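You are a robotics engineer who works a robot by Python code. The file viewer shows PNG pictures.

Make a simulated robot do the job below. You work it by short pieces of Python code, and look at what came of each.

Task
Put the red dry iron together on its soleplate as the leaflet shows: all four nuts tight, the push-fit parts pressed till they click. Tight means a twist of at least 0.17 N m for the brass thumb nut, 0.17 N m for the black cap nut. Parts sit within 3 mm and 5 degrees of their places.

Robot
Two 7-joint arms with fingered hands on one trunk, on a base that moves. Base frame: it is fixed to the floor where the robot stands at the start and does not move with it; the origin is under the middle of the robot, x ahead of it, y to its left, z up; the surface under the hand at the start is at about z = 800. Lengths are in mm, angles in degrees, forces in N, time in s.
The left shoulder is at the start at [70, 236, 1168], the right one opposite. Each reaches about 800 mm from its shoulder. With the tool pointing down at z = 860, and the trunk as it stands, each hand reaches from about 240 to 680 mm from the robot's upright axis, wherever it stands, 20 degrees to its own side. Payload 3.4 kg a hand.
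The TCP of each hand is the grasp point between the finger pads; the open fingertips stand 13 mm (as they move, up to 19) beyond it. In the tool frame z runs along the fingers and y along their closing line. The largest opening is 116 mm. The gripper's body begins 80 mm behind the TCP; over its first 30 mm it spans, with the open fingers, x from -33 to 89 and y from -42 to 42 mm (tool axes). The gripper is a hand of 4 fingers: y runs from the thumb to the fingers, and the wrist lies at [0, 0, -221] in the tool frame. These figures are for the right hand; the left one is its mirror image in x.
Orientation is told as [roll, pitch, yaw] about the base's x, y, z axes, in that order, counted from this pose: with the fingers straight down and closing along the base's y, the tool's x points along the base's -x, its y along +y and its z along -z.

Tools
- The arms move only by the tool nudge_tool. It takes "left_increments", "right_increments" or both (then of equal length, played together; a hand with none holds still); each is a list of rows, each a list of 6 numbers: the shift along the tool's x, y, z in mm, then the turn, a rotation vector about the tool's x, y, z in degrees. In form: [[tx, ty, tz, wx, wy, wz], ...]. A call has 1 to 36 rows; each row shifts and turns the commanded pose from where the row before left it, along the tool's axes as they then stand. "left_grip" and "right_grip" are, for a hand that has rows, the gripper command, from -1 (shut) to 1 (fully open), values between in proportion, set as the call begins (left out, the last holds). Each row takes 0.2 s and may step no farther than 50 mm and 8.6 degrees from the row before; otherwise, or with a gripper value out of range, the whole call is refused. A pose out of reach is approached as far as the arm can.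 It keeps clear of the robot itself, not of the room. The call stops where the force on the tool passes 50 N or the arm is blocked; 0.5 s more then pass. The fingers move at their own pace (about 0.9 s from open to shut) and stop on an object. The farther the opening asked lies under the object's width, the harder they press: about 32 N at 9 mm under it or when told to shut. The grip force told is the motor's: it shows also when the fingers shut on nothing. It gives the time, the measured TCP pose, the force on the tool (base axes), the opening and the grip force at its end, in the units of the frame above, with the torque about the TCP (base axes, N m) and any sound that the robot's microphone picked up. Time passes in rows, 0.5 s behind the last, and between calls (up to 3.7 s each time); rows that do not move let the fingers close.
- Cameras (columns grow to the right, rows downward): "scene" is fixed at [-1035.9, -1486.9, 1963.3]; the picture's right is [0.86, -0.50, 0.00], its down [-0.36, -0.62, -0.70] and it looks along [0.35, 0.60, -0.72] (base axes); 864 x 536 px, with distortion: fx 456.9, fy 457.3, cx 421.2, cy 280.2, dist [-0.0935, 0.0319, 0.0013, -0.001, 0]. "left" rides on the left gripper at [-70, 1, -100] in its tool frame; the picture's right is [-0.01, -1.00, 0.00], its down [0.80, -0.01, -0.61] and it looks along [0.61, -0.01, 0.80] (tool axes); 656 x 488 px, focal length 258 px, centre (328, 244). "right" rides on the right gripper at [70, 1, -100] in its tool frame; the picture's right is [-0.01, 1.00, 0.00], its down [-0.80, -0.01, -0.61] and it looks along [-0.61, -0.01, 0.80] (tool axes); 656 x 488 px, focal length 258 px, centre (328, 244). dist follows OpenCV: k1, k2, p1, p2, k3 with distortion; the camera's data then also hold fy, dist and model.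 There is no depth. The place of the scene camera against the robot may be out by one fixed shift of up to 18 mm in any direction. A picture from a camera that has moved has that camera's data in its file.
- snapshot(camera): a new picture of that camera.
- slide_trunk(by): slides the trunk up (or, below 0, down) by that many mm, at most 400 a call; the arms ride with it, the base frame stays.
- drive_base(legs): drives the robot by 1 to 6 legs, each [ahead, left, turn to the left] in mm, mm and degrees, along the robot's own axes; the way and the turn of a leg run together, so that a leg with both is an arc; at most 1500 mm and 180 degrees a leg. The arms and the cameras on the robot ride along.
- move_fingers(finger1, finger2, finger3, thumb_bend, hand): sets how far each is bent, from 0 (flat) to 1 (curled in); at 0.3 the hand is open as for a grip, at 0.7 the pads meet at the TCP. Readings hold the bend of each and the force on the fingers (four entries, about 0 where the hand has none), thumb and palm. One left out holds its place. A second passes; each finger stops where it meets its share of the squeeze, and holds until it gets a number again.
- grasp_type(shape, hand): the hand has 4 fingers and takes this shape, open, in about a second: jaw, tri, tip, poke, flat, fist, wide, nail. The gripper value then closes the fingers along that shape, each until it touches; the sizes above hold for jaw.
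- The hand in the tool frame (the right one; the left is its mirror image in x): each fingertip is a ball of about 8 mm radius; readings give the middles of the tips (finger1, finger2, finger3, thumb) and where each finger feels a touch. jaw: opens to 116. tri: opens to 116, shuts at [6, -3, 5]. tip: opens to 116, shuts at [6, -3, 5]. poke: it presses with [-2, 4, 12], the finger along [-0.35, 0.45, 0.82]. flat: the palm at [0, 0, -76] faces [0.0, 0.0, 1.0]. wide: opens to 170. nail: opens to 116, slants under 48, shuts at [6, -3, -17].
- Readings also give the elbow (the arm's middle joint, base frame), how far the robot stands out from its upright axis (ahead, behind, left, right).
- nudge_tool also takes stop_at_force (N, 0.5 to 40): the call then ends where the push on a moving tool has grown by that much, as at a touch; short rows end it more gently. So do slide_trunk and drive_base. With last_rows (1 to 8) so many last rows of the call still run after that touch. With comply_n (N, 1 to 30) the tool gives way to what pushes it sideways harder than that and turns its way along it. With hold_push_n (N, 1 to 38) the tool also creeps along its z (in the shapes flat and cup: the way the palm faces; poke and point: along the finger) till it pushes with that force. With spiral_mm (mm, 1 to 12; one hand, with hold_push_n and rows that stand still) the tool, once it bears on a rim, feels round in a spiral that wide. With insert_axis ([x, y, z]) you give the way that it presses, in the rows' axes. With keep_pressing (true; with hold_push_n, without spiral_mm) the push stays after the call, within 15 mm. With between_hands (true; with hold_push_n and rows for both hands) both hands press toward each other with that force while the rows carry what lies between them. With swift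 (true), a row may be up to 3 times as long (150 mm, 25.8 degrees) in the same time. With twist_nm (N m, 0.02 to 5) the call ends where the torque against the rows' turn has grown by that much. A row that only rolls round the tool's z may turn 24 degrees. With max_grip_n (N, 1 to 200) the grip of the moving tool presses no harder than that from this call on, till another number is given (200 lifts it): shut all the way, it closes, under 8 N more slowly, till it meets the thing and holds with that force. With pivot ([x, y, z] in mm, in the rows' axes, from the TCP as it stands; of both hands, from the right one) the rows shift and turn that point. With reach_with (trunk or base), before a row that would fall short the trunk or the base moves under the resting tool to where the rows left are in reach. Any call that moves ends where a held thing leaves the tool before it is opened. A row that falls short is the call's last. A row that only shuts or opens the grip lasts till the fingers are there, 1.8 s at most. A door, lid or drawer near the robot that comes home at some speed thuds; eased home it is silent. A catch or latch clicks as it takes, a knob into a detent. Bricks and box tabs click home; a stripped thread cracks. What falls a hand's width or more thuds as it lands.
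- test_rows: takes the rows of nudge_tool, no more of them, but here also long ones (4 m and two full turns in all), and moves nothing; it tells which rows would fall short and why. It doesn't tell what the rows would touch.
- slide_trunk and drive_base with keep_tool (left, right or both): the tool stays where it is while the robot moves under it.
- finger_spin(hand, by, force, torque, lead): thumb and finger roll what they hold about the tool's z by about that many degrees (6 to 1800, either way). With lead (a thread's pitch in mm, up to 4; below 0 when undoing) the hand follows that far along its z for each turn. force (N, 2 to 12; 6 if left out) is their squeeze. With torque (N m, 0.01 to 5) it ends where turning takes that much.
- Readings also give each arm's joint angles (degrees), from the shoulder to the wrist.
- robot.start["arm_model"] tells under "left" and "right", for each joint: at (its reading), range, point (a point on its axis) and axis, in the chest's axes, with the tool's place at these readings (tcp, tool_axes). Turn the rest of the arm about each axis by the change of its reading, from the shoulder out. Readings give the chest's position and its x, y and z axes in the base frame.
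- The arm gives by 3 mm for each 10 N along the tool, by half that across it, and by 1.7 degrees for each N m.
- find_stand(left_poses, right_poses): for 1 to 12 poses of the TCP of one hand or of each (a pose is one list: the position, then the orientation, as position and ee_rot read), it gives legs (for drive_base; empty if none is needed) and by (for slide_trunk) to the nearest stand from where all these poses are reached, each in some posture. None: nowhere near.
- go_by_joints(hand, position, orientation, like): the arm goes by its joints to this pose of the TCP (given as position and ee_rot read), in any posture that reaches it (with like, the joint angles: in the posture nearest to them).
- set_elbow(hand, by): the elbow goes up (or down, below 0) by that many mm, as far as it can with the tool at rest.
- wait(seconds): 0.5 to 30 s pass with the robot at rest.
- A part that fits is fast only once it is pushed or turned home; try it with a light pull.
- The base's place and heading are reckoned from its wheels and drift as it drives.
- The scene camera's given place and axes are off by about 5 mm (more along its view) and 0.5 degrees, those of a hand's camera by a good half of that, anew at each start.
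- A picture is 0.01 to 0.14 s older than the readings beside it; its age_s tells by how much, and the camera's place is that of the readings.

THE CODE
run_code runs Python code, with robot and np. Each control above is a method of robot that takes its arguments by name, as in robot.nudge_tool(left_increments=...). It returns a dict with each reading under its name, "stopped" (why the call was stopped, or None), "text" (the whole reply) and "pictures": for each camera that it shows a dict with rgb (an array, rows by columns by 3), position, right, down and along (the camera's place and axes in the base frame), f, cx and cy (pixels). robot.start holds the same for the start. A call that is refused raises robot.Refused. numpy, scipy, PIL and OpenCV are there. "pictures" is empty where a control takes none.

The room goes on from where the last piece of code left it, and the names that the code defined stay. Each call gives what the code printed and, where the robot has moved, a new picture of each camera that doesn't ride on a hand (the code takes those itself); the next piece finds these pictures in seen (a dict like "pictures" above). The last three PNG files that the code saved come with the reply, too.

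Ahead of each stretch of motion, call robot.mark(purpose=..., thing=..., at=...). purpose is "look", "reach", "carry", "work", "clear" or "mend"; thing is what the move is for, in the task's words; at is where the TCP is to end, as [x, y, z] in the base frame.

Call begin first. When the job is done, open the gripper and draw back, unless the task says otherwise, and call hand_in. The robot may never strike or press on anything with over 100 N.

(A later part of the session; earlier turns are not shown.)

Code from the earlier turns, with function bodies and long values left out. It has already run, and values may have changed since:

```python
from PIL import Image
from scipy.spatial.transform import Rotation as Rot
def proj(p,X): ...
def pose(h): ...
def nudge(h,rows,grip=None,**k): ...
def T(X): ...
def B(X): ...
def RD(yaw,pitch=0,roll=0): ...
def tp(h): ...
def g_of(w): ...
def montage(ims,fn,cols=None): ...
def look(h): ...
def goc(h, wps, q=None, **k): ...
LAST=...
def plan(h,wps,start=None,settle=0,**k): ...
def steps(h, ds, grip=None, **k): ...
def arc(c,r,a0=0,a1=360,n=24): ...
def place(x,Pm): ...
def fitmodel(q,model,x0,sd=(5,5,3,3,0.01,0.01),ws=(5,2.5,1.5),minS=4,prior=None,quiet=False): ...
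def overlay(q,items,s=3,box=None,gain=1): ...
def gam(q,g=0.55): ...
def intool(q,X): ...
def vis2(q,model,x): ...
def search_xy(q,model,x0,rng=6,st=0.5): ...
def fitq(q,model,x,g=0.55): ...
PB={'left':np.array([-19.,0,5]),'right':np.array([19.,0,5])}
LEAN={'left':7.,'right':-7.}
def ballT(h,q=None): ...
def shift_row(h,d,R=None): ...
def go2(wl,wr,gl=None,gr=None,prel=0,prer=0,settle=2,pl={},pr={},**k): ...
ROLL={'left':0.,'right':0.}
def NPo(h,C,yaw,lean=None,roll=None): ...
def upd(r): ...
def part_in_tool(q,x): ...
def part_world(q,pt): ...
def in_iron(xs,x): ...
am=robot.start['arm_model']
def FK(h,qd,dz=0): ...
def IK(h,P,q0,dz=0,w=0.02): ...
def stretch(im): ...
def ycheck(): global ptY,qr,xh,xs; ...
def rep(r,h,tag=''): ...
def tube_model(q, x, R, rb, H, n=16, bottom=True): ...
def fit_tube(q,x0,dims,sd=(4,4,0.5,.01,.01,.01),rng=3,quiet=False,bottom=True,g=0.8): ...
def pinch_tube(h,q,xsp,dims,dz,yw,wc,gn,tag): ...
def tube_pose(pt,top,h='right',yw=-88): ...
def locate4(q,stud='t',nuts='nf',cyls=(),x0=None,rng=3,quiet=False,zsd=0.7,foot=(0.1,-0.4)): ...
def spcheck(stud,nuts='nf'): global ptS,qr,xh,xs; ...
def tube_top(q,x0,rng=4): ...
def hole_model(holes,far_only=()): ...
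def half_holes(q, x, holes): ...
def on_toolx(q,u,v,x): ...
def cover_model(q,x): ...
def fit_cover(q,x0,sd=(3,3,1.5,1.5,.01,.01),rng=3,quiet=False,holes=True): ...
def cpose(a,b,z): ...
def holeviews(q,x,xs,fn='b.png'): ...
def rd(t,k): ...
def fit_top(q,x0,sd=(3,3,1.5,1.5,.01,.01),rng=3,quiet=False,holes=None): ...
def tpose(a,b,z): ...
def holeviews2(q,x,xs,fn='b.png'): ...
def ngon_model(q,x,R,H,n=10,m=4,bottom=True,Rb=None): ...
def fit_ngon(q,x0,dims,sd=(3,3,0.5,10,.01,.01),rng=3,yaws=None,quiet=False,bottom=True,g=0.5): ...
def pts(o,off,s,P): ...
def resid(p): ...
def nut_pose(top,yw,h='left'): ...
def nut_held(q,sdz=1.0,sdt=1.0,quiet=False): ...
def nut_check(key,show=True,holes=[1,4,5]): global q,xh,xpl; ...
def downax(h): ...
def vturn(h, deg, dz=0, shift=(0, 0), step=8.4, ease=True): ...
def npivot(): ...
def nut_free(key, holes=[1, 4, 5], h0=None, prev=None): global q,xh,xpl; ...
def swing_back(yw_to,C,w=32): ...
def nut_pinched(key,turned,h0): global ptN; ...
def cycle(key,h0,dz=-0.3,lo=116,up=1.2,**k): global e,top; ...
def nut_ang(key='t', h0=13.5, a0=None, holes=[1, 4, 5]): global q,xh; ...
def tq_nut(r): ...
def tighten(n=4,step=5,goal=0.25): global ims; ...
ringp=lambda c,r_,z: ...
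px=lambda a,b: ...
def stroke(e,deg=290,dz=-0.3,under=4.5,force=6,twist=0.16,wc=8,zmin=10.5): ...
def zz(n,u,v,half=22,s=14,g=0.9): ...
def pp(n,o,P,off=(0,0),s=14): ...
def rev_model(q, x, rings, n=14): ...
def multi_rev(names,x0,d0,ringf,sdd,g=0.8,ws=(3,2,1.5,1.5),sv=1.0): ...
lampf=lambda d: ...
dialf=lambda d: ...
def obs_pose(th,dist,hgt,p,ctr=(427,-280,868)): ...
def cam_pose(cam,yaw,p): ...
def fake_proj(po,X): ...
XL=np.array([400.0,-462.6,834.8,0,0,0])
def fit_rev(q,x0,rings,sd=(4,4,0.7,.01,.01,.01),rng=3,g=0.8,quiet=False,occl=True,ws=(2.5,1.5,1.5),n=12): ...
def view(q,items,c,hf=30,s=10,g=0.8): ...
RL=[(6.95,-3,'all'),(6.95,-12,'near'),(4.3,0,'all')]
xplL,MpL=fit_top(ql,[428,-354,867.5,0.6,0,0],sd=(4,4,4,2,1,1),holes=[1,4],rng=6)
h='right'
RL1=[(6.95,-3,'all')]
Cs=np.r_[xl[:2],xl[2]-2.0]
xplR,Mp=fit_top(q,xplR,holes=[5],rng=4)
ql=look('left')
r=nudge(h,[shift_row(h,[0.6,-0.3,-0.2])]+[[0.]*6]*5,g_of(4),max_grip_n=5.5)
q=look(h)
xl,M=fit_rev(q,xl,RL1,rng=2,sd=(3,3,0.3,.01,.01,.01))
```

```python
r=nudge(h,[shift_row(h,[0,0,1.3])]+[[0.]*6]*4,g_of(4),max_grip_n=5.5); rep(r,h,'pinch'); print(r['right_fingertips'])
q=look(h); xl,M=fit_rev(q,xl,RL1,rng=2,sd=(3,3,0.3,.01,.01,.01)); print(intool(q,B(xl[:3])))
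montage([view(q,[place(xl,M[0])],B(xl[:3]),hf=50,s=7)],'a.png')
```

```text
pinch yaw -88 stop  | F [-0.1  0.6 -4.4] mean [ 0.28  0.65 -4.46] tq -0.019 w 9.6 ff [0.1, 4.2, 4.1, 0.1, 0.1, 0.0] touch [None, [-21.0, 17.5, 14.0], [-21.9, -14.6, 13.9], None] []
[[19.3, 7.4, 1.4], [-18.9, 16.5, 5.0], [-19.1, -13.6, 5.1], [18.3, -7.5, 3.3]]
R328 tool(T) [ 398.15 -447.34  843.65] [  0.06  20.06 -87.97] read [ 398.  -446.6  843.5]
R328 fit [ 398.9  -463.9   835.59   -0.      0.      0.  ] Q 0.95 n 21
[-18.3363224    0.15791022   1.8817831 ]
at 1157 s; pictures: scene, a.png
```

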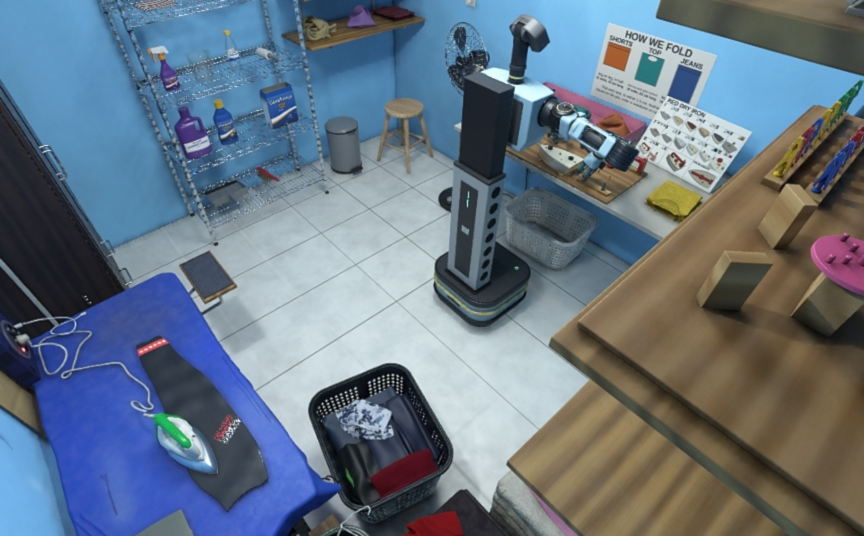

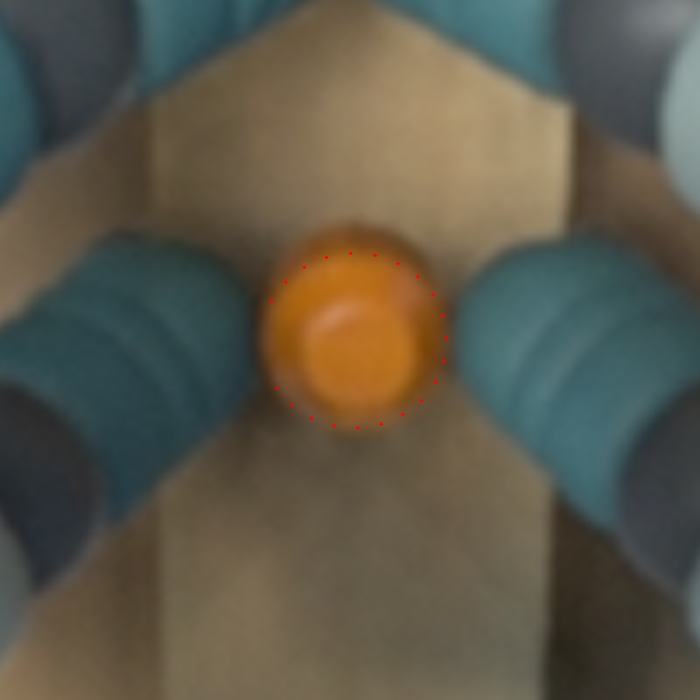

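```python
robot.mark(purpose='mend',thing='orange lamp',at=NPo('right',[xl[0],xl[1],833.6],-88,8)[0].tolist())
r=nudge(h,[[0.]*6]+[[0,0,0,0,4.,0]]*3+[[0.]*6]*2,g_of(20),pivot=PB[h].tolist()) if (Rot.from_matrix(pose(h)[1].T@RD(-88,8)).as_rotvec(degrees=True)[1]>0) else nudge(h,[[0.]*6]+[[0,0,0,0,-4.,0]]*3+[[0.]*6]*2,g_of(20),pivot=PB[h].tolist())
LEAN['right']=8.0; rep(r,h,'upright'); print(tp(h),r['right_fingertips'])
q=look(h); xl,M=fit_rev(q,xl,RL1,rng=3,sd=(3,3,0.3,.01,.01,.01)); xplR,Mp=fit_top(q,xplR,holes=[5],rng=4)
print(xl[:3]-ballT(h,q), 'plate-ball',xplR[2]-ballT(h,q)[2])
montage([view(q,[place(xl,M[0])],B(xl[:3]),hf=50,s=7)],'a.png')
```

```text
upright yaw -88 stop  | F [-0.4 -0.6  0.5] mean [ 0.38 -0.07 -0.59] tq -0.002 w 21.1 ff [0.0, 0.0, 0.0, 0.0, 0.1, 0.0] touch None []
(array([ 397.01715854, -445.78097293,  841.3       ]), array([  0. ,   7.9, -87.9])) [[18.8, 17.9, 4.4], [-18.7, 18.3, 5.3], [-19.0, -18.1, 4.8], [17.8, -17.6, 3.9]]
R329 tool(T) [ 398.96 -445.86  840.99] [  0.14   8.04 -87.92] read [ 397.  -445.8  841.3]
R329 fit [ 400.16 -463.14  835.92    0.     -0.      0.  ] Q 1.00 n 24
R329 top plate [ 427.16 -354.95  867.87    0.02   -0.      0.  ] Q 0.97 in tool [ 92.7   31.52 -13.98]
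[0.53291711 0.81532528 2.53897362] plate-ball 34.491120579322796
at 1160 s; pictures: scene, a.png
```

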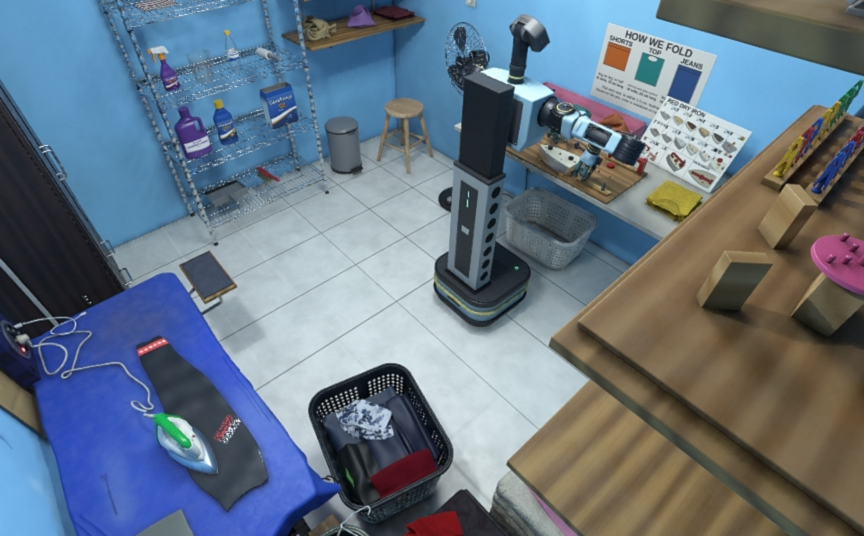

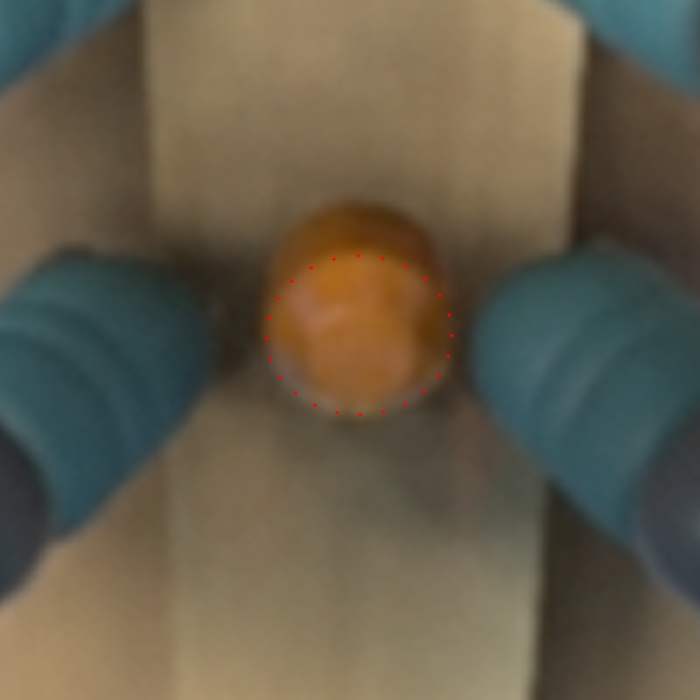

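```python
r=nudge(h,[shift_row(h,[0.7,0.9,-0.2])]+[[0.]*6]*5,g_of(4),max_grip_n=5.5); rep(r,h,'pinch'); print(r['right_fingertips'])
q=look(h); xl,M=fit_rev(q,xl,RL1,rng=2,sd=(3,3,0.3,.01,.01,.01)); print(intool(q,B(xl[:3])))
montage([view(q,[place(xl,M[0])],B(xl[:3]),hf=50,s=7)],'a.png')
```

```text
pinch yaw -88 stop  | F [ 1.6 -0.4  0. ] mean [-0.17 -0.23  0.77] tq -0.018 w 10.3 ff [0.0, 5.3, 5.1, 0.0, 0.0, 0.1] touch [None, [-18.6, 7.0, 5.1], [-17.9, -7.2, 5.7], None] []
[[19.1, 5.1, 2.7], [-18.5, 13.2, 5.5], [-19.7, -12.6, 4.4], [17.6, -9.2, 2.6]]
R330 tool(T) [ 397.64 -445.97  841.29] [  0.05   8.05 -88.04] read [ 397.7 -444.7  841.6]
R330 fit [ 398.09 -464.23  836.04    0.     -0.     -0.  ] Q 0.69 n 16
[-18.82252162  -0.1775142    2.64214189]
at 1161 s; pictures: scene, a.png
```

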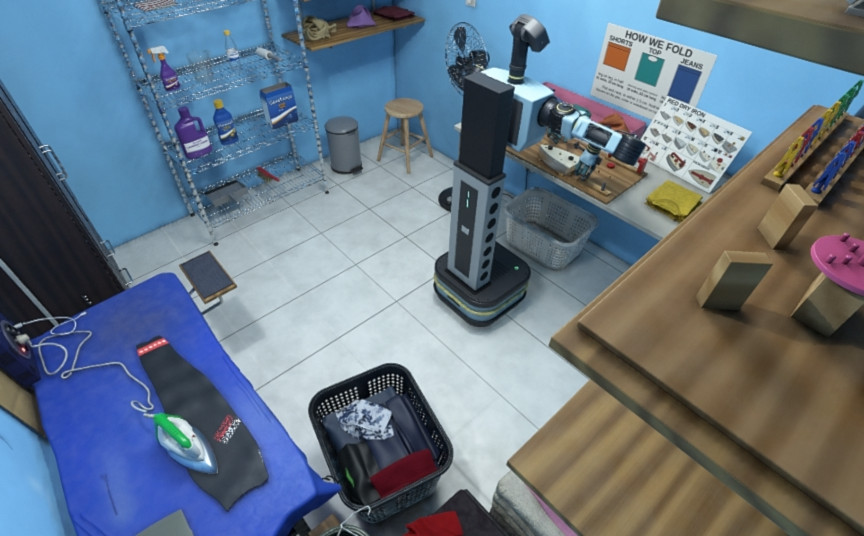

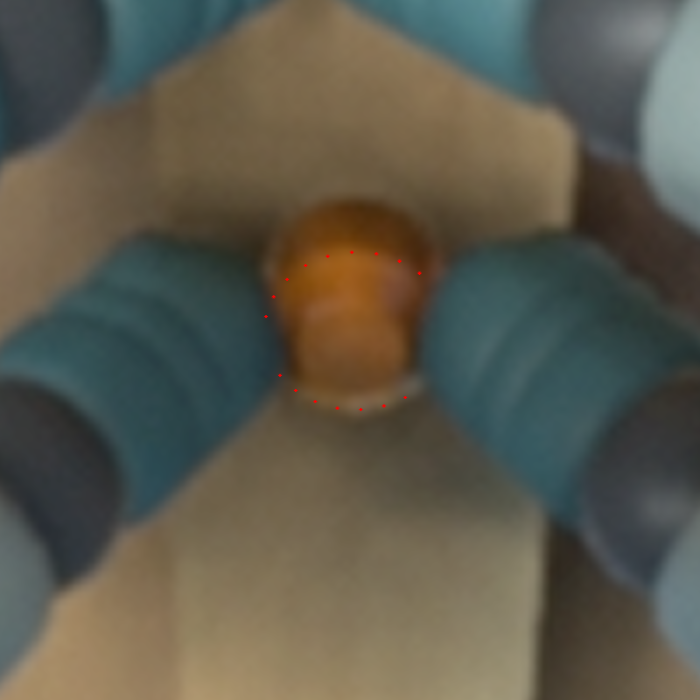

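```python
ptL=part_in_tool(q,xl)
robot.mark(purpose='carry',thing='orange lamp',at=NPo(h,[394.5,-326,878],-88)[0].tolist())
r=steps(h,[[0,0,3],[0,0,6],[0,0,8],[0,0,6]]); rep(r,h,'lift'); print(r['right_fingertips'])
q=look(h); xl,M=fit_rev(q,part_world(q,ptL),RL1,rng=2,sd=(3,3,0.3,.01,.01,.01)); print(intool(q,B(xl[:3])))
ql=look('left')
montage([view(q,[place(xl,M[0])],B(xl[:3]),hf=50,s=7),overlay(gam(ql,0.8),[],s=7,box=(300,0,400,100))],'a.png')
```

```text
lift yaw -88 stop  | F [-0.7  0.2  0.5] mean None tq 0.042 w 10.3 ff [0.1, 5.1, 5.1, 0.1, 0.1, 0.0] touch [None, [-18.0, 6.9, 5.5], [-17.5, -7.5, 5.8], None] []
[[19.1, 5.1, 2.7], [-18.5, 13.2, 5.5], [-19.7, -12.6, 4.4], [17.6, -9.2, 2.6]]
R331 tool(T) [ 398.16 -444.61  865.53] [  0.08   8.09 -87.88] read [ 397.3 -444.3  864.1]
R331 fit [ 398.5  -462.08  860.09    0.15    0.05   -0.03] Q 0.77 n 13
[-18.05744692  -0.30811294   2.93294198]
L332 tool(T) [ 529.71 -224.42  885.83] [  -0.84  -64.34 -113.82] read [ 530.5 -223.5  882.8]
at 1163 s; pictures: scene, a.png
```

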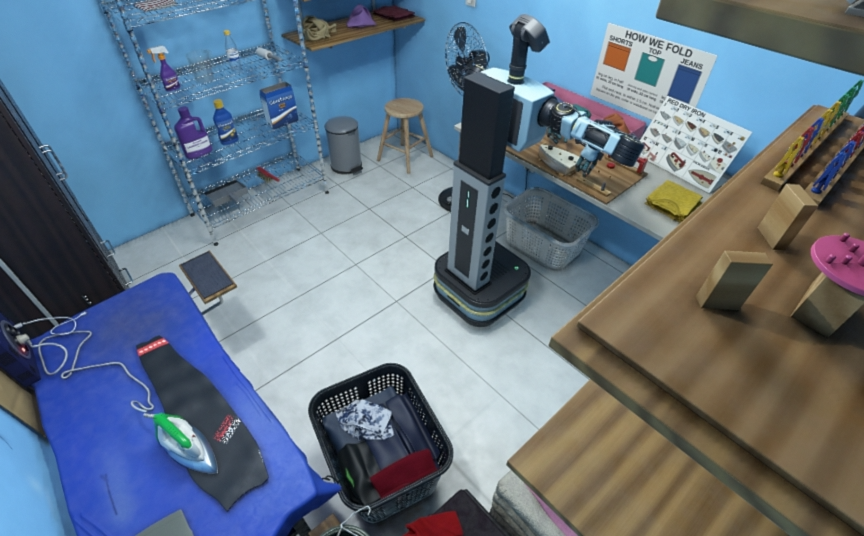

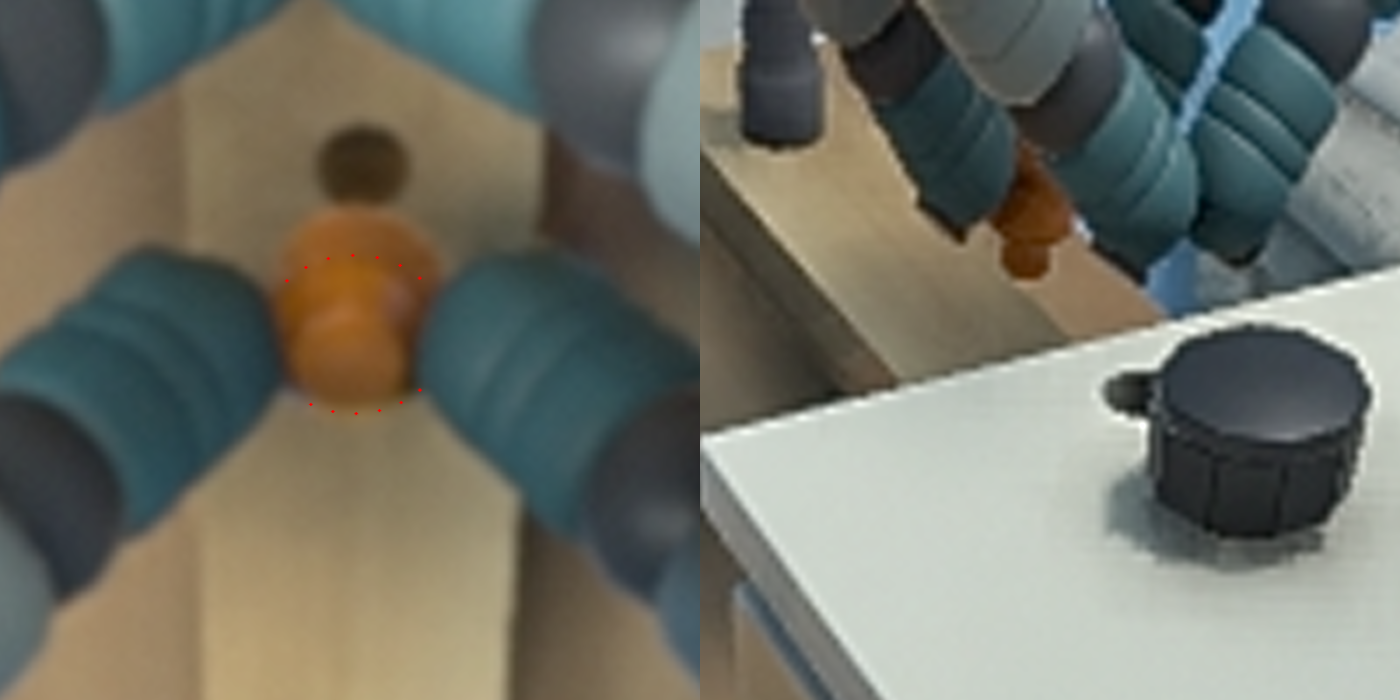

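```python
ptL=part_in_tool(q,np.r_[xl[:3],0,0,0])
def lamp_pose(top,yw=-88): R=RD(yw,LEAN[h],ROLL[h]); return (B(top)-R@ptL[0],R)
xplR=np.array([426.6,-354.8,868.0,0.0,0,0])
HL=T(place(xplR,[-32,28,0])); print(HL)
r=goc(h,[lamp_pose([398,-455,903]),lamp_pose([HL[0],HL[1]-12,908]),lamp_pose(HL+[0,0,26])],q,pk=dict(vmax=30,blend=15,settle=2)); rep(r,h,'carry')
q=look(h); xl,M=fit_rev(q,part_world(q,ptL),RL1,rng=2,sd=(3,3,0.3,.01,.01,.01)); print(intool(q,B(xl[:3])))
xplR,Mp=fit_top(q,xplR,holes=[5],rng=4); print('lamp in plate',in_iron(xplR,xl))
ql=look('left'); xplL,MpL=fit_top(ql,xplL,sd=(4,4,4,2,1,1),holes=[1,4],rng=2)
xlL=np.r_[T(place(xplL,in_iron(xplR,xl))),0,0,0]
RLs=[(4.3,0,'near'),(6.95,-3,'near'),(6.95,-12,'near'),(4,-19.5,'near')]
Ms=rev_model(ql,xlL,RLs,n=8)
montage([view(q,[place(xl,M[0]),place(xplR,Mp[0])],B(xl[:3]),hf=60,s=7),view(ql,[place(xlL,Ms[0]),place(xplL,MpL[0])],B(xlL[:3]-[0,0,14]),hf=35,s=12)],'a.png')
Image.fromarray(overlay(gam(q,0.8),[place(xplR,Mp[0])],s=2)).save('b.png')
```

```text
[ 394.6 -326.8  868. ]
  || right hand out of reach, approached as far as the arm can: row 2 (row 2: joint 4 at its end (1 is at the shoulder); short by 26.0 mm and 0.0 degrees)
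carry yaw -88 stop  | F [-0.3  0.1 -0.1] mean None tq 0.015 w 10.3 ff [0.1, 5.0, 4.9, 0.0, 0.0, 0.0] touch [None, [-18.6, 6.7, 4.4], [-18.6, -7.3, 6.7], None] []
R333 tool(T) [ 398.77 -443.23  876.97] [  0.06   8.04 -88.02] read [ 398.7 -442.9  875.7]
R333 fit [ 398.66 -461.07  871.36   -0.13   -0.06    0.02] Q 0.64 n 14
[-18.43298005  -0.73249784   3.06853653]
R333 top plate [ 425.82 -354.82  869.77   -0.14   -0.      0.  ] Q 0.89 in tool [85.56 30.07 19.38]
lamp in plate [ -26.8908788  -106.31612871    1.58469604]
L334 tool(T) [ 529.7  -224.41  885.82] [  -0.85  -64.34 -113.82] read [ 530.4 -223.3  882.9]
L334 top plate [ 425.73 -353.97  869.39    0.1     0.04    0.07] Q 1.00 in tool [-54.69 -40.53 152.42]
at 1166 s; pictures: scene, a.png, b.png
```

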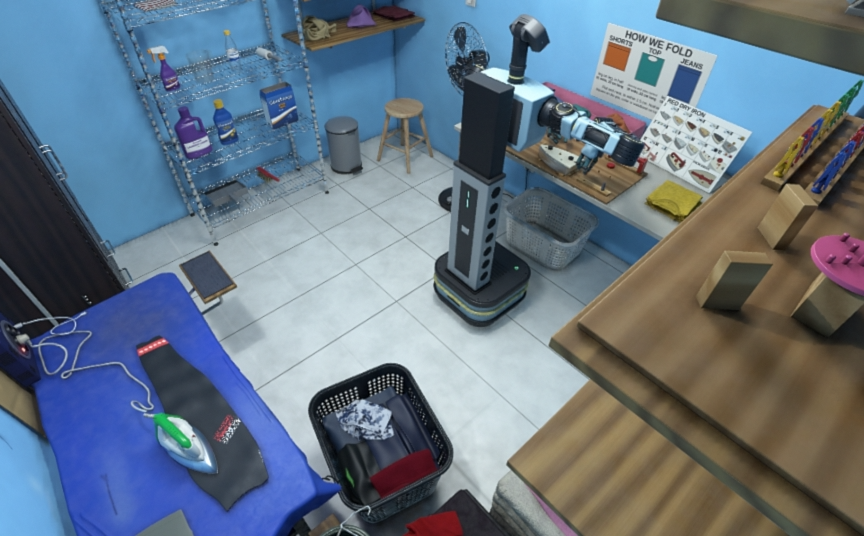

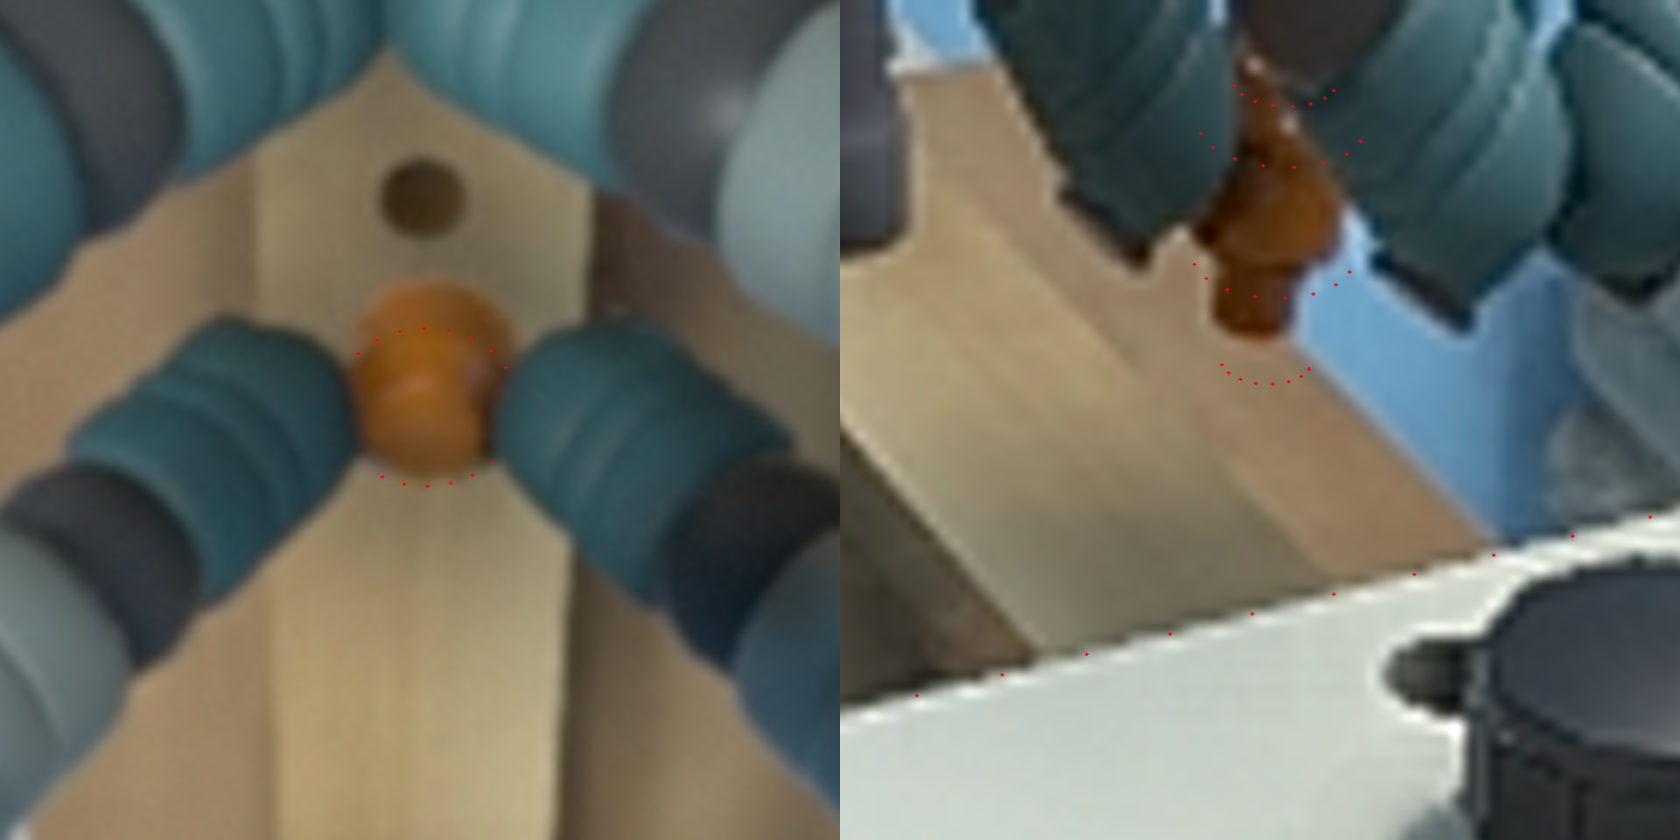

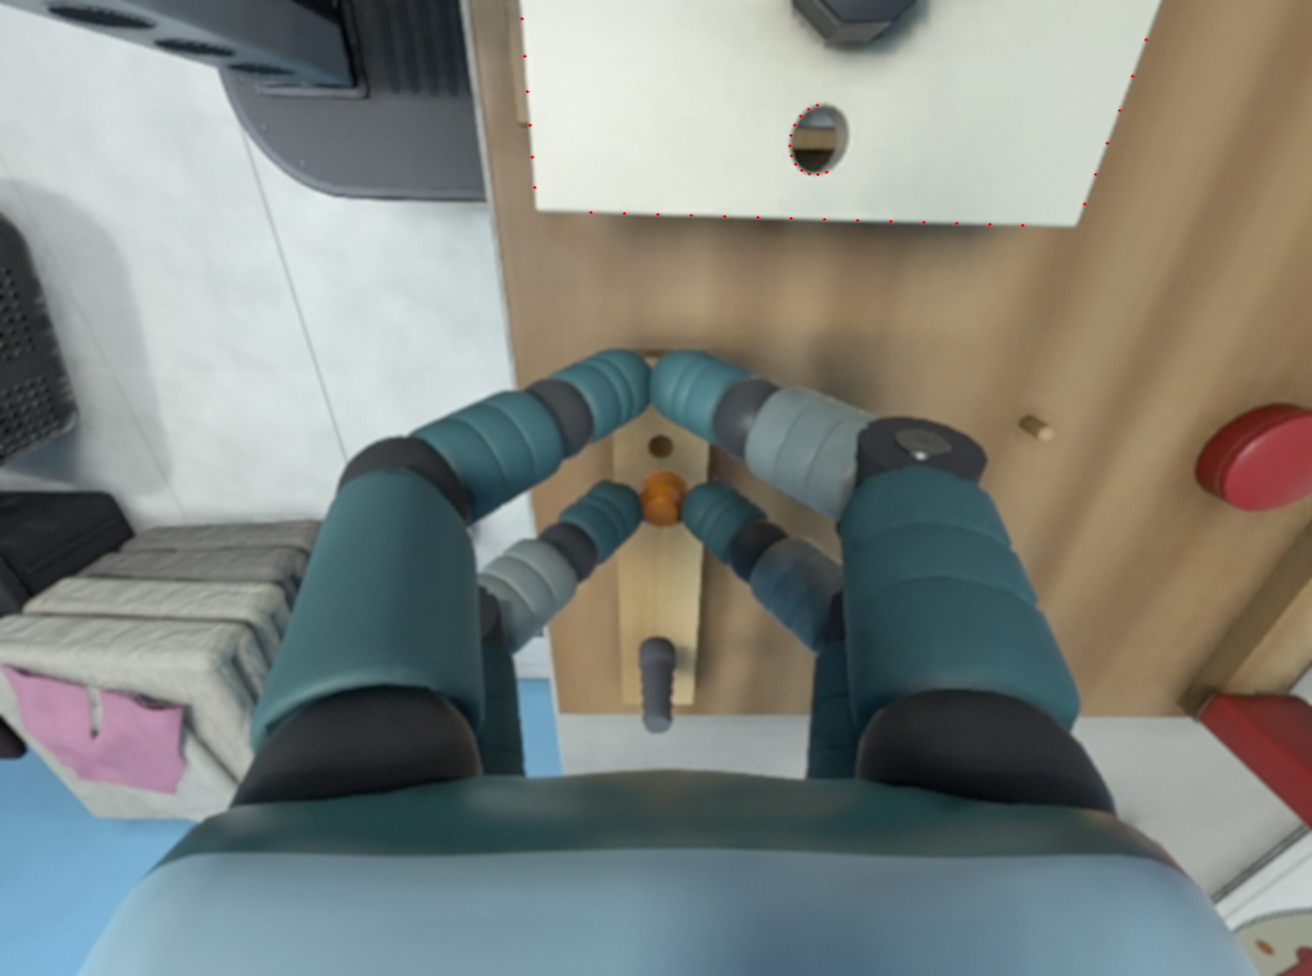

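```python
pl_=pose('left')
for dz in (0,40,60,80):
    po=(pl_[0]+[0,0,dz],pl_[1]); print(dz,[fake_proj(po,X).tolist() for X in [(426,-213,868),(428,-379,868),(396,-326,868),(427,-294,875),(428,-379,950)]], IK('left',pl_,np.array(LAST['left_joint angles']),dz=dz)[0].round())
q0=np.array(LAST['right_joint angles']); print(q0,am['right']['range'],LAST['chest position'])
for dz in (40,60,80):
    print(dz)
    for nm,P_ in [('mid',lamp_pose([405,-420,903])),('over',lamp_pose([395,-340,905])),('hover',lamp_pose(HL+[0,0,26])),('in',lamp_pose(HL+[0,0,12])),('sleeve',NPo(h,[428,-379,995],-88,8)),('sleeve0',NPo(h,[428,-379,975],-88,8))]:
        a,e_=IK('right',P_,q0,dz=dz); print('   ',nm,a.round(),round(e_,1))
```

```text
0 [[496.0, 198.0], [362.0, 53.0], [429.0, 79.0], [422.0, 105.0], [382.0, -109.0]] [  48.   26.  -62.   79.  -65.   72. -172.]
40 [[463.0, 231.0], [357.0, 98.0], [413.0, 123.0], [406.0, 150.0], [370.0, -14.0]] [  31.   13.  -37.   75.  -90.   86. -172.]
60 [[451.0, 244.0], [355.0, 116.0], [407.0, 140.0], [399.0, 167.0], [366.0, 21.0]] [  31.   14.  -39.   74.  -90.   84. -172.]
80 [[441.0, 254.0], [353.0, 132.0], [402.0, 156.0], [394.0, 182.0], [363.0, 50.0]] [  31.   14.  -41.   73.  -90.   81. -172.]
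[ 102.1   93.6 -120.   144.3   80.   -74.    49.1] [[-66.0, 170.0], [-23.0, 147.0], [-147.0, 147.0], [2.0, 144.0], [-164.0, 164.0], [-115.0, 115.0], [-172.0, 172.0]] [144.2, -159.1, 1166.6]
40
    mid [ 100.   82. -120.  143.   79.  -70.   60.] 0.0
    over [  95.   61. -114.  144.   76.  -68.   82.] 0.0
    hover [  92.   57. -114.  142.   74.  -68.   85.] 0.0
    in [  89.   57. -114.  141.   71.  -67.   85.] 0.0
    sleeve [ 111.   71. -108.  141.   99.  -79.   67.] 0.0
    sleeve0 [ 108.   71. -110.  141.   95.  -76.   67.] 0.0
60
    mid [  97.   80. -122.  142.   75.  -67.   61.] 0.0
    over [  91.   60. -115.  142.   72.  -67.   82.] 0.0
    hover [  88.   56. -115.  141.   69.  -67.   85.] 0.0
    in [  86.   56. -115.  139.   67.  -66.   85.] 0.0
    sleeve [ 108.   71. -110.  141.   95.  -76.   67.] 0.0
    sleeve0 [ 106.   70. -112.  141.   91.  -74.   67.] 0.0
80
    mid [  94.   78. -123.  140.   72.  -64.   61.] 0.0
    over [  88.   59. -116.  140.   68.  -65.   83.] 0.0
    hover [  85.   55. -115.  138.   66.  -65.   85.] 0.0
    in [  82.   55. -116.  137.   63.  -64.   85.] 0.0
    sleeve [ 106.   70. -112.  141.   91.  -74.   67.] 0.0
    sleeve0 [ 103.   70. -114.  140.   87.  -72.   68.] 0.0
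at 1166 s; pictures: none, as the robot has not moved
```

```python
robot.mark(purpose='carry',thing='orange lamp',at=lamp_pose(HL+[0,0,12])[0].tolist())
r=upd(robot.slide_trunk(by=70,keep_tool='left')); rep(r,h,'trunk'); print(r['stopped'],r['chest position'],tp('left'),tp(h),r['left_joint angles'])
wps=[lamp_pose([HL[0]+3,HL[1]-25,918]),lamp_pose(HL+[0,0,26])]
rows=plan(h,wps,vmax=30,blend=15,settle=2); t=robot.test_rows(right_increments=rows); print(t['text'][:200])
if 'every row' in t['text'] and min(r['right_finger forces'][1:3])>3:
    r=nudge(h,rows); rep(r,h,'carry')
def lamp_look(peg=6.5):
    global q,ql,xl,xplR,xplL
    q=look(h); xl,M=fit_rev(q,part_world(q,ptL),RL1,rng=1.6,sd=(3,3,0.3,.01,.01,.01)); print(intool(q,B(xl[:3])))
    xplR,Mp=fit_top(q,xplR,holes=[5],rng=4); print('lamp in plate',in_iron(xplR,xl)-[-32,28,0])
    ql=look('left'); xplL,MpL=fit_top(ql,xplL,sd=(4,4,4,2,1,1),holes=[4],rng=4)
    xlL=np.r_[T(place(xplL,in_iron(xplR,xl))),0,0,0]
    Ms=rev_model(ql,xlL,[(4.3,0,'near'),(6.95,-3,'near'),(6.95,-12,'near'),(4,-12-peg,'near')],n=8)
    montage([view(q,[place(xl,M[0]),place(xplR,arc([-32,28,0],4.55)[0])],B(xl[:3]),hf=60,s=7),view(ql,[place(xlL,Ms[0]),place(xplL,arc([-32,28,0],4.55,n=12)[0])],B(xlL[:3]-[0,0,14]),hf=35,s=12)],'a.png')
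    Image.fromarray(overlay(gam(q,0.8),[place(xplR,Mp[0])],s=2)).save('b.png')
lamp_look()
```

```text
|| left hand out of reach, approached as far as the arm can: row 1
trunk yaw -88 stop  | F [-0.4  0.3  0. ] mean None tq -0.024 w 10.3 ff [0.0, 5.1, 4.9, 0.0, 0.0, 0.0] touch [None, [-18.8, 7.1, 5.0], [-18.3, -6.8, 6.2], None] []
None [143.9, -159.9, 1192.9] (array([ 530.13924445, -224.40933914,  882.5       ]), array([  -0.7,  -64.2, -114. ])) (array([ 399.5872925 , -442.06419859,  900.7       ]), array([  0.2,   8.1, -87.9])) [36.7, 18.8, -46.8, 76.4, -78.7, 80.4, -172.7]
right hand would fall short: row 2, 3, 4 (row 2: joint 4 at its end (1 is at the shoulder); short by 27.0 mm and 0.0 degrees; another posture of the arm reaches the last pose; with reach_with the robo
R335 tool(T) [ 399.81 -442.6   900.01] [  0.14   8.11 -87.88] read [ 399.6 -442.1  900.7]
R335 fit [ 399.84 -460.4   894.41   -0.01    0.02   -0.05] Q 0.79 n 14
[-18.3998246   -0.64026055   3.02851449]
R335 top plate [ 426.13 -354.46  868.51   -0.03   -0.      0.  ] Q 0.95 in tool [81.79 29.45 43.54]
lamp in plate [   5.75229587 -133.95300131   25.90216723]
L336 tool(T) [ 529.78 -225.16  884.1 ] [  -0.73  -64.24 -113.96] read [ 530.1 -224.4  882.5]
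L336 top plate [ 426.58 -354.14  867.55    0.1     0.07   -0.06] Q 1.00 in tool [-54.53 -40.   151.61]
at 1168 s; pictures: scene, a.png, b.png
```

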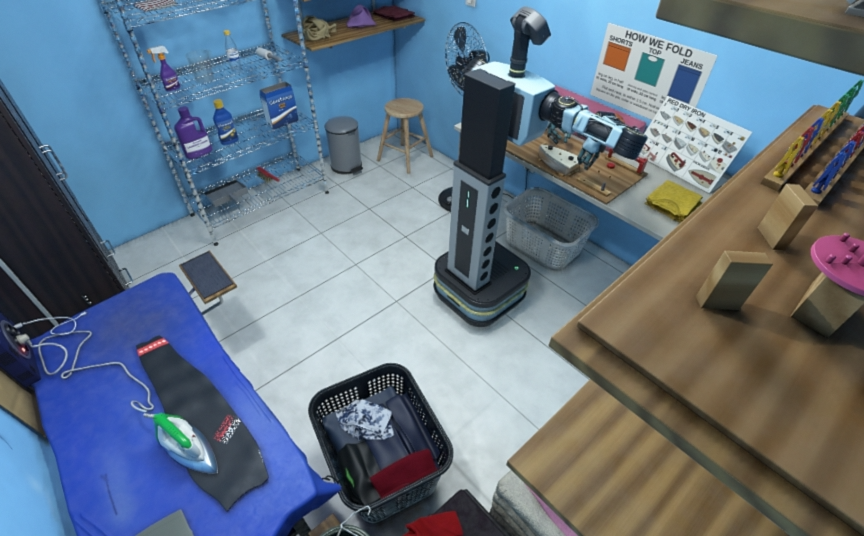

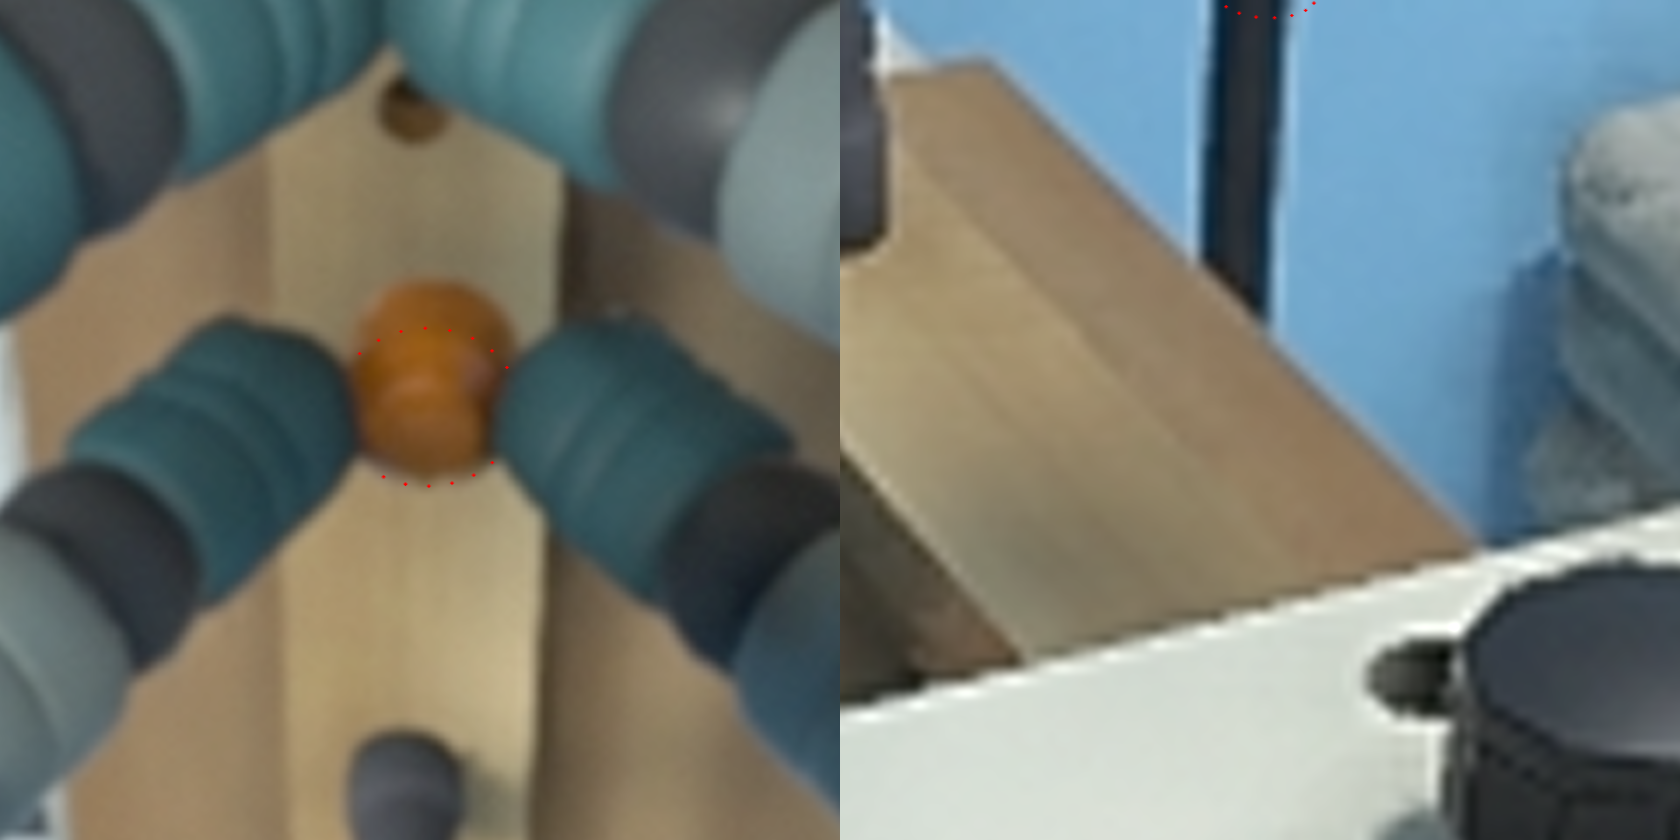

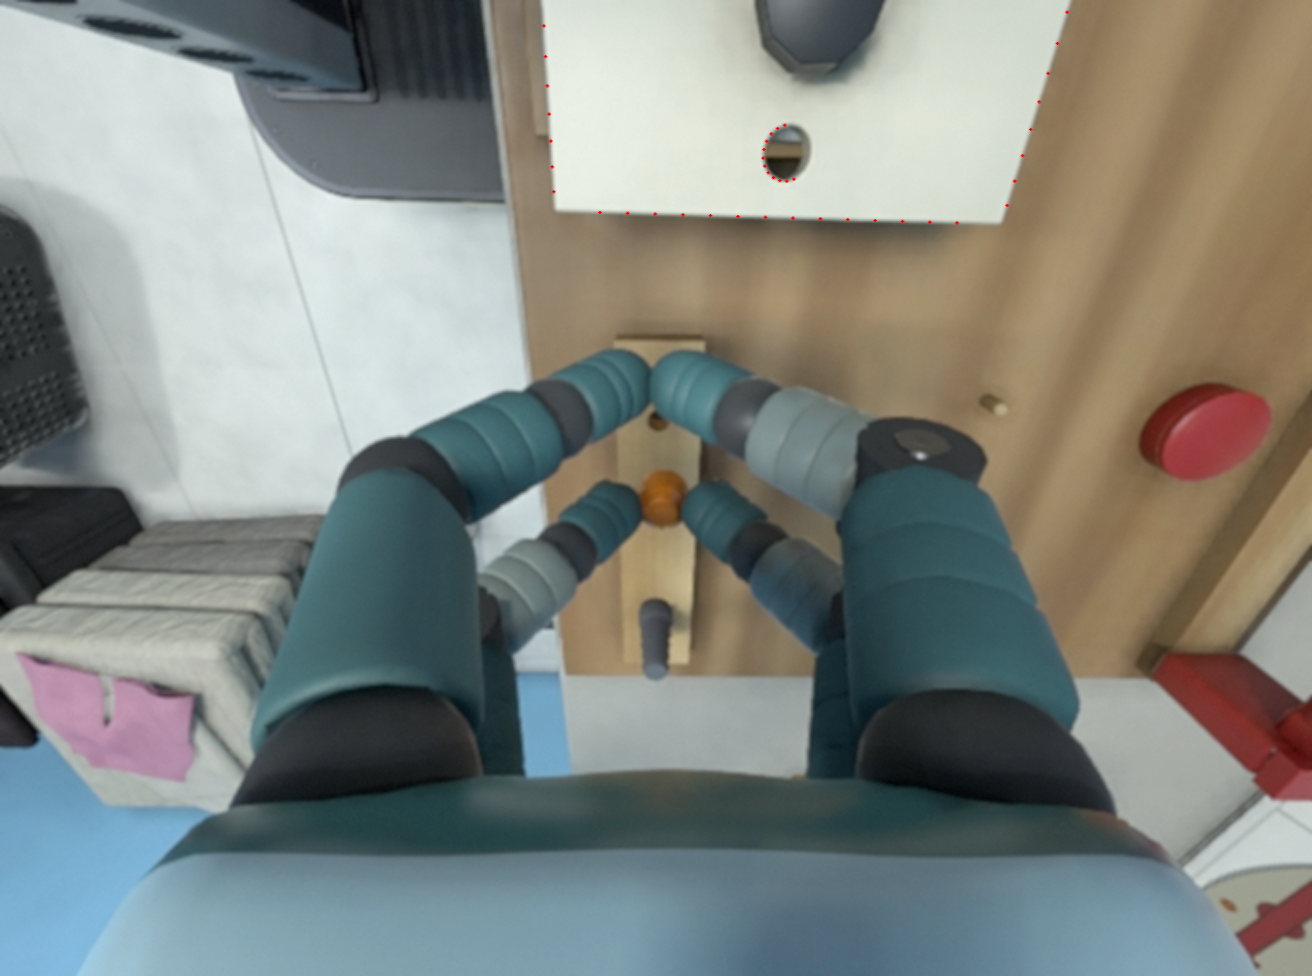

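```python
r=upd(robot.slide_trunk(by=45)); rep(r,h,'trunk'); print(r['stopped'],r['chest position'],tp('left'),tp(h))
OBS=cam_pose([552,-170,990],-106,64); print([fake_proj(OBS,X).tolist() for X in [(426,-213,868),(428,-379,868),(396,-326,868),(427,-294,875)]])
wps=[lamp_pose([HL[0]+4,HL[1]-30,918]),lamp_pose(HL+[0,0,26])]
a=plan('left',[OBS],nmin=8); b=plan(h,wps,vmax=30,blend=15,nmin=8); print(len(a),len(b))
t=robot.test_rows(left_increments=a,right_increments=b); print(t['text'][:300])
if 'every row' in t['text'] and min(r['right_finger forces'][1:3])>3:
    r=go2([OBS],wps,pl=dict(vmax=12),pr=dict(vmax=30,blend=15)); rep(r,h,'carry'); print(r['left_joint angles'],r['right_joint angles'])
    lamp_look()
```

```text
trunk yaw -88 stop  | F [ 1.2 -0.6 -0.3] mean None tq -0.042 w 10.3 ff [0.0, 5.0, 4.8, 0.0, 0.1, 0.0] touch [None, [-17.8, 6.9, 5.2], [-18.5, -6.4, 5.6], None] []
None [144.7, -160.7, 1237.1] (array([ 529.92155701, -225.08210372,  927.8       ]), array([  -0.7,  -64.3, -114. ])) (array([ 399.5872925 , -442.06419859,  944.9       ]), array([  0.2,   8.1, -87.9]))
[[521.0, 222.0], [401.0, 59.0], [467.0, 91.0], [455.0, 117.0]]
8 8
left hand would fall short: row 6 (row 6: joint 7 at its end (1 is at the shoulder); short by 6.0 mm and 1.0 degrees; another posture of the arm reaches the last pose; with reach_with the robot looks for a place from which the rows are in reach)
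left fingertips at the last pose, as now bent (base fr
at 1171 s; pictures: scene
```

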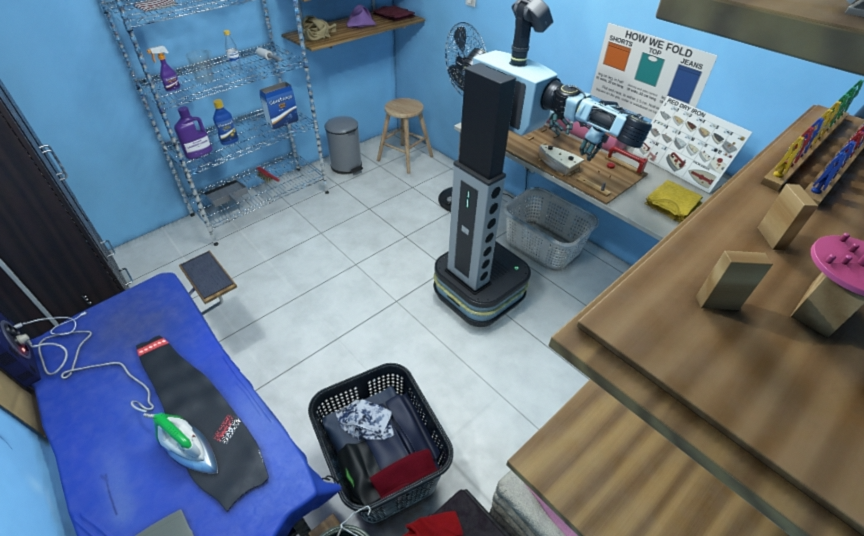

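```python
def cam_pose2(cam,yaw,p,roll):
    R=RD(yaw,-p,0)@Rot.from_euler('z',roll,degrees=True).as_matrix(); return (B(cam)-R@np.array([-70,1,-100.]),R)
for roll in (-12,12):
    po=cam_pose2([552,-170,995],-114,64,roll); print(roll,T(po[0]).round(),[fake_proj(po,X).tolist() for X in [(426,-213,868),(428,-379,868),(396,-326,868),(427,-294,875)]],IK('left',po,np.array(LAST['left_joint angles']))[0].round(),robot.test_rows(left_increments=plan('left',[po],vmax=12))['text'][:200].replace('\n',' | '))
```

```text
-12 [ 513. -218.  890.] [[450.0, 231.0], [357.0, 68.0], [413.0, 108.0], [402.0, 132.0]] [  33.   20.  -48.   76.  -80.   78. -165.] every row is in reach | left fingertips at the last pose, as now bent (base frame): [[567.0, -144.0, 901.0], [564.0, -125.0, 868.0], [517.0, -118.0, 877.0], [521.0, -137.0, 910.0]]
12 [ 540. -230.  889.] [[528.0, 171.0], [362.0, 51.0], [435.0, 61.0], [431.0, 90.0]] [  34.   18.  -47.   81.  -90.   76. -172.] left hand would fall short: row 1, 2, 3, 4, 5 (row 1: joint 7 at its end (1 is at the shoulder); short by 3.0 mm and 1.0 degrees; another posture of the arm reaches the last pose; with reach_with the
at 1173 s; pictures: scene
```

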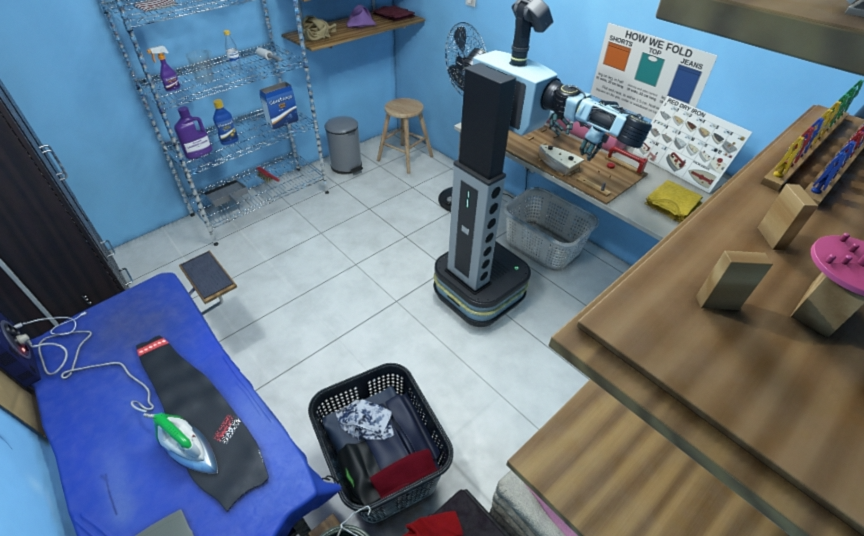

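```python
ql0=np.array(LAST['left_joint angles']); res=[]
for cam in ([552,-170,990],[550,-145,990],[545,-130,985],[560,-150,1000]):
  for yw in (-114,-120):
    for p in (58,62):
      for roll in (-10,-16):
        po=cam_pose2(cam,yw,p,roll); uv=[fake_proj(po,X) for X in [(426,-213,868),(428,-379,868),(396,-326,868)]]
        if uv[0][1]<200 and uv[1][1]>25:
            a,e_=IK('left',po,ql0); res.append((cam,yw,p,roll,T(po[0]).round().tolist(),[u.tolist() for u in uv],a.round().tolist()))
for x in res: print(x)
```

```text
([552, -170, 990], -120, 62, -10, [513.0, -212.0, 882.0], [[447.0, 199.0], [333.0, 39.0], [396.0, 76.0]], [36.0, 18.0, -49.0, 70.0, -80.0, 83.0, -171.0])
([550, -145, 990], -114, 62, -10, [515.0, -191.0, 882.0], [[442.0, 183.0], [350.0, 29.0], [407.0, 67.0]], [32.0, 23.0, -47.0, 77.0, -80.0, 79.0, -168.0])
([550, -145, 990], -114, 62, -16, [508.0, -189.0, 884.0], [[427.0, 193.0], [351.0, 32.0], [403.0, 77.0]], [31.0, 25.0, -47.0, 79.0, -80.0, 79.0, -161.0])
([560, -150, 1000], -114, 62, -10, [525.0, -196.0, 892.0], [[449.0, 196.0], [359.0, 45.0], [414.0, 82.0]], [34.0, 22.0, -47.0, 75.0, -80.0, 80.0, -167.0])
([560, -150, 1000], -120, 62, -10, [521.0, -192.0, 892.0], [[431.0, 181.0], [329.0, 37.0], [387.0, 71.0]], [37.0, 20.0, -48.0, 71.0, -79.0, 85.0, -172.0])
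([560, -150, 1000], -120, 62, -16, [514.0, -189.0, 894.0], [[417.0, 191.0], [330.0, 37.0], [384.0, 78.0]], [36.0, 21.0, -48.0, 73.0, -78.0, 85.0, -165.0])
at 1173 s; pictures: none, as the robot has not moved
```

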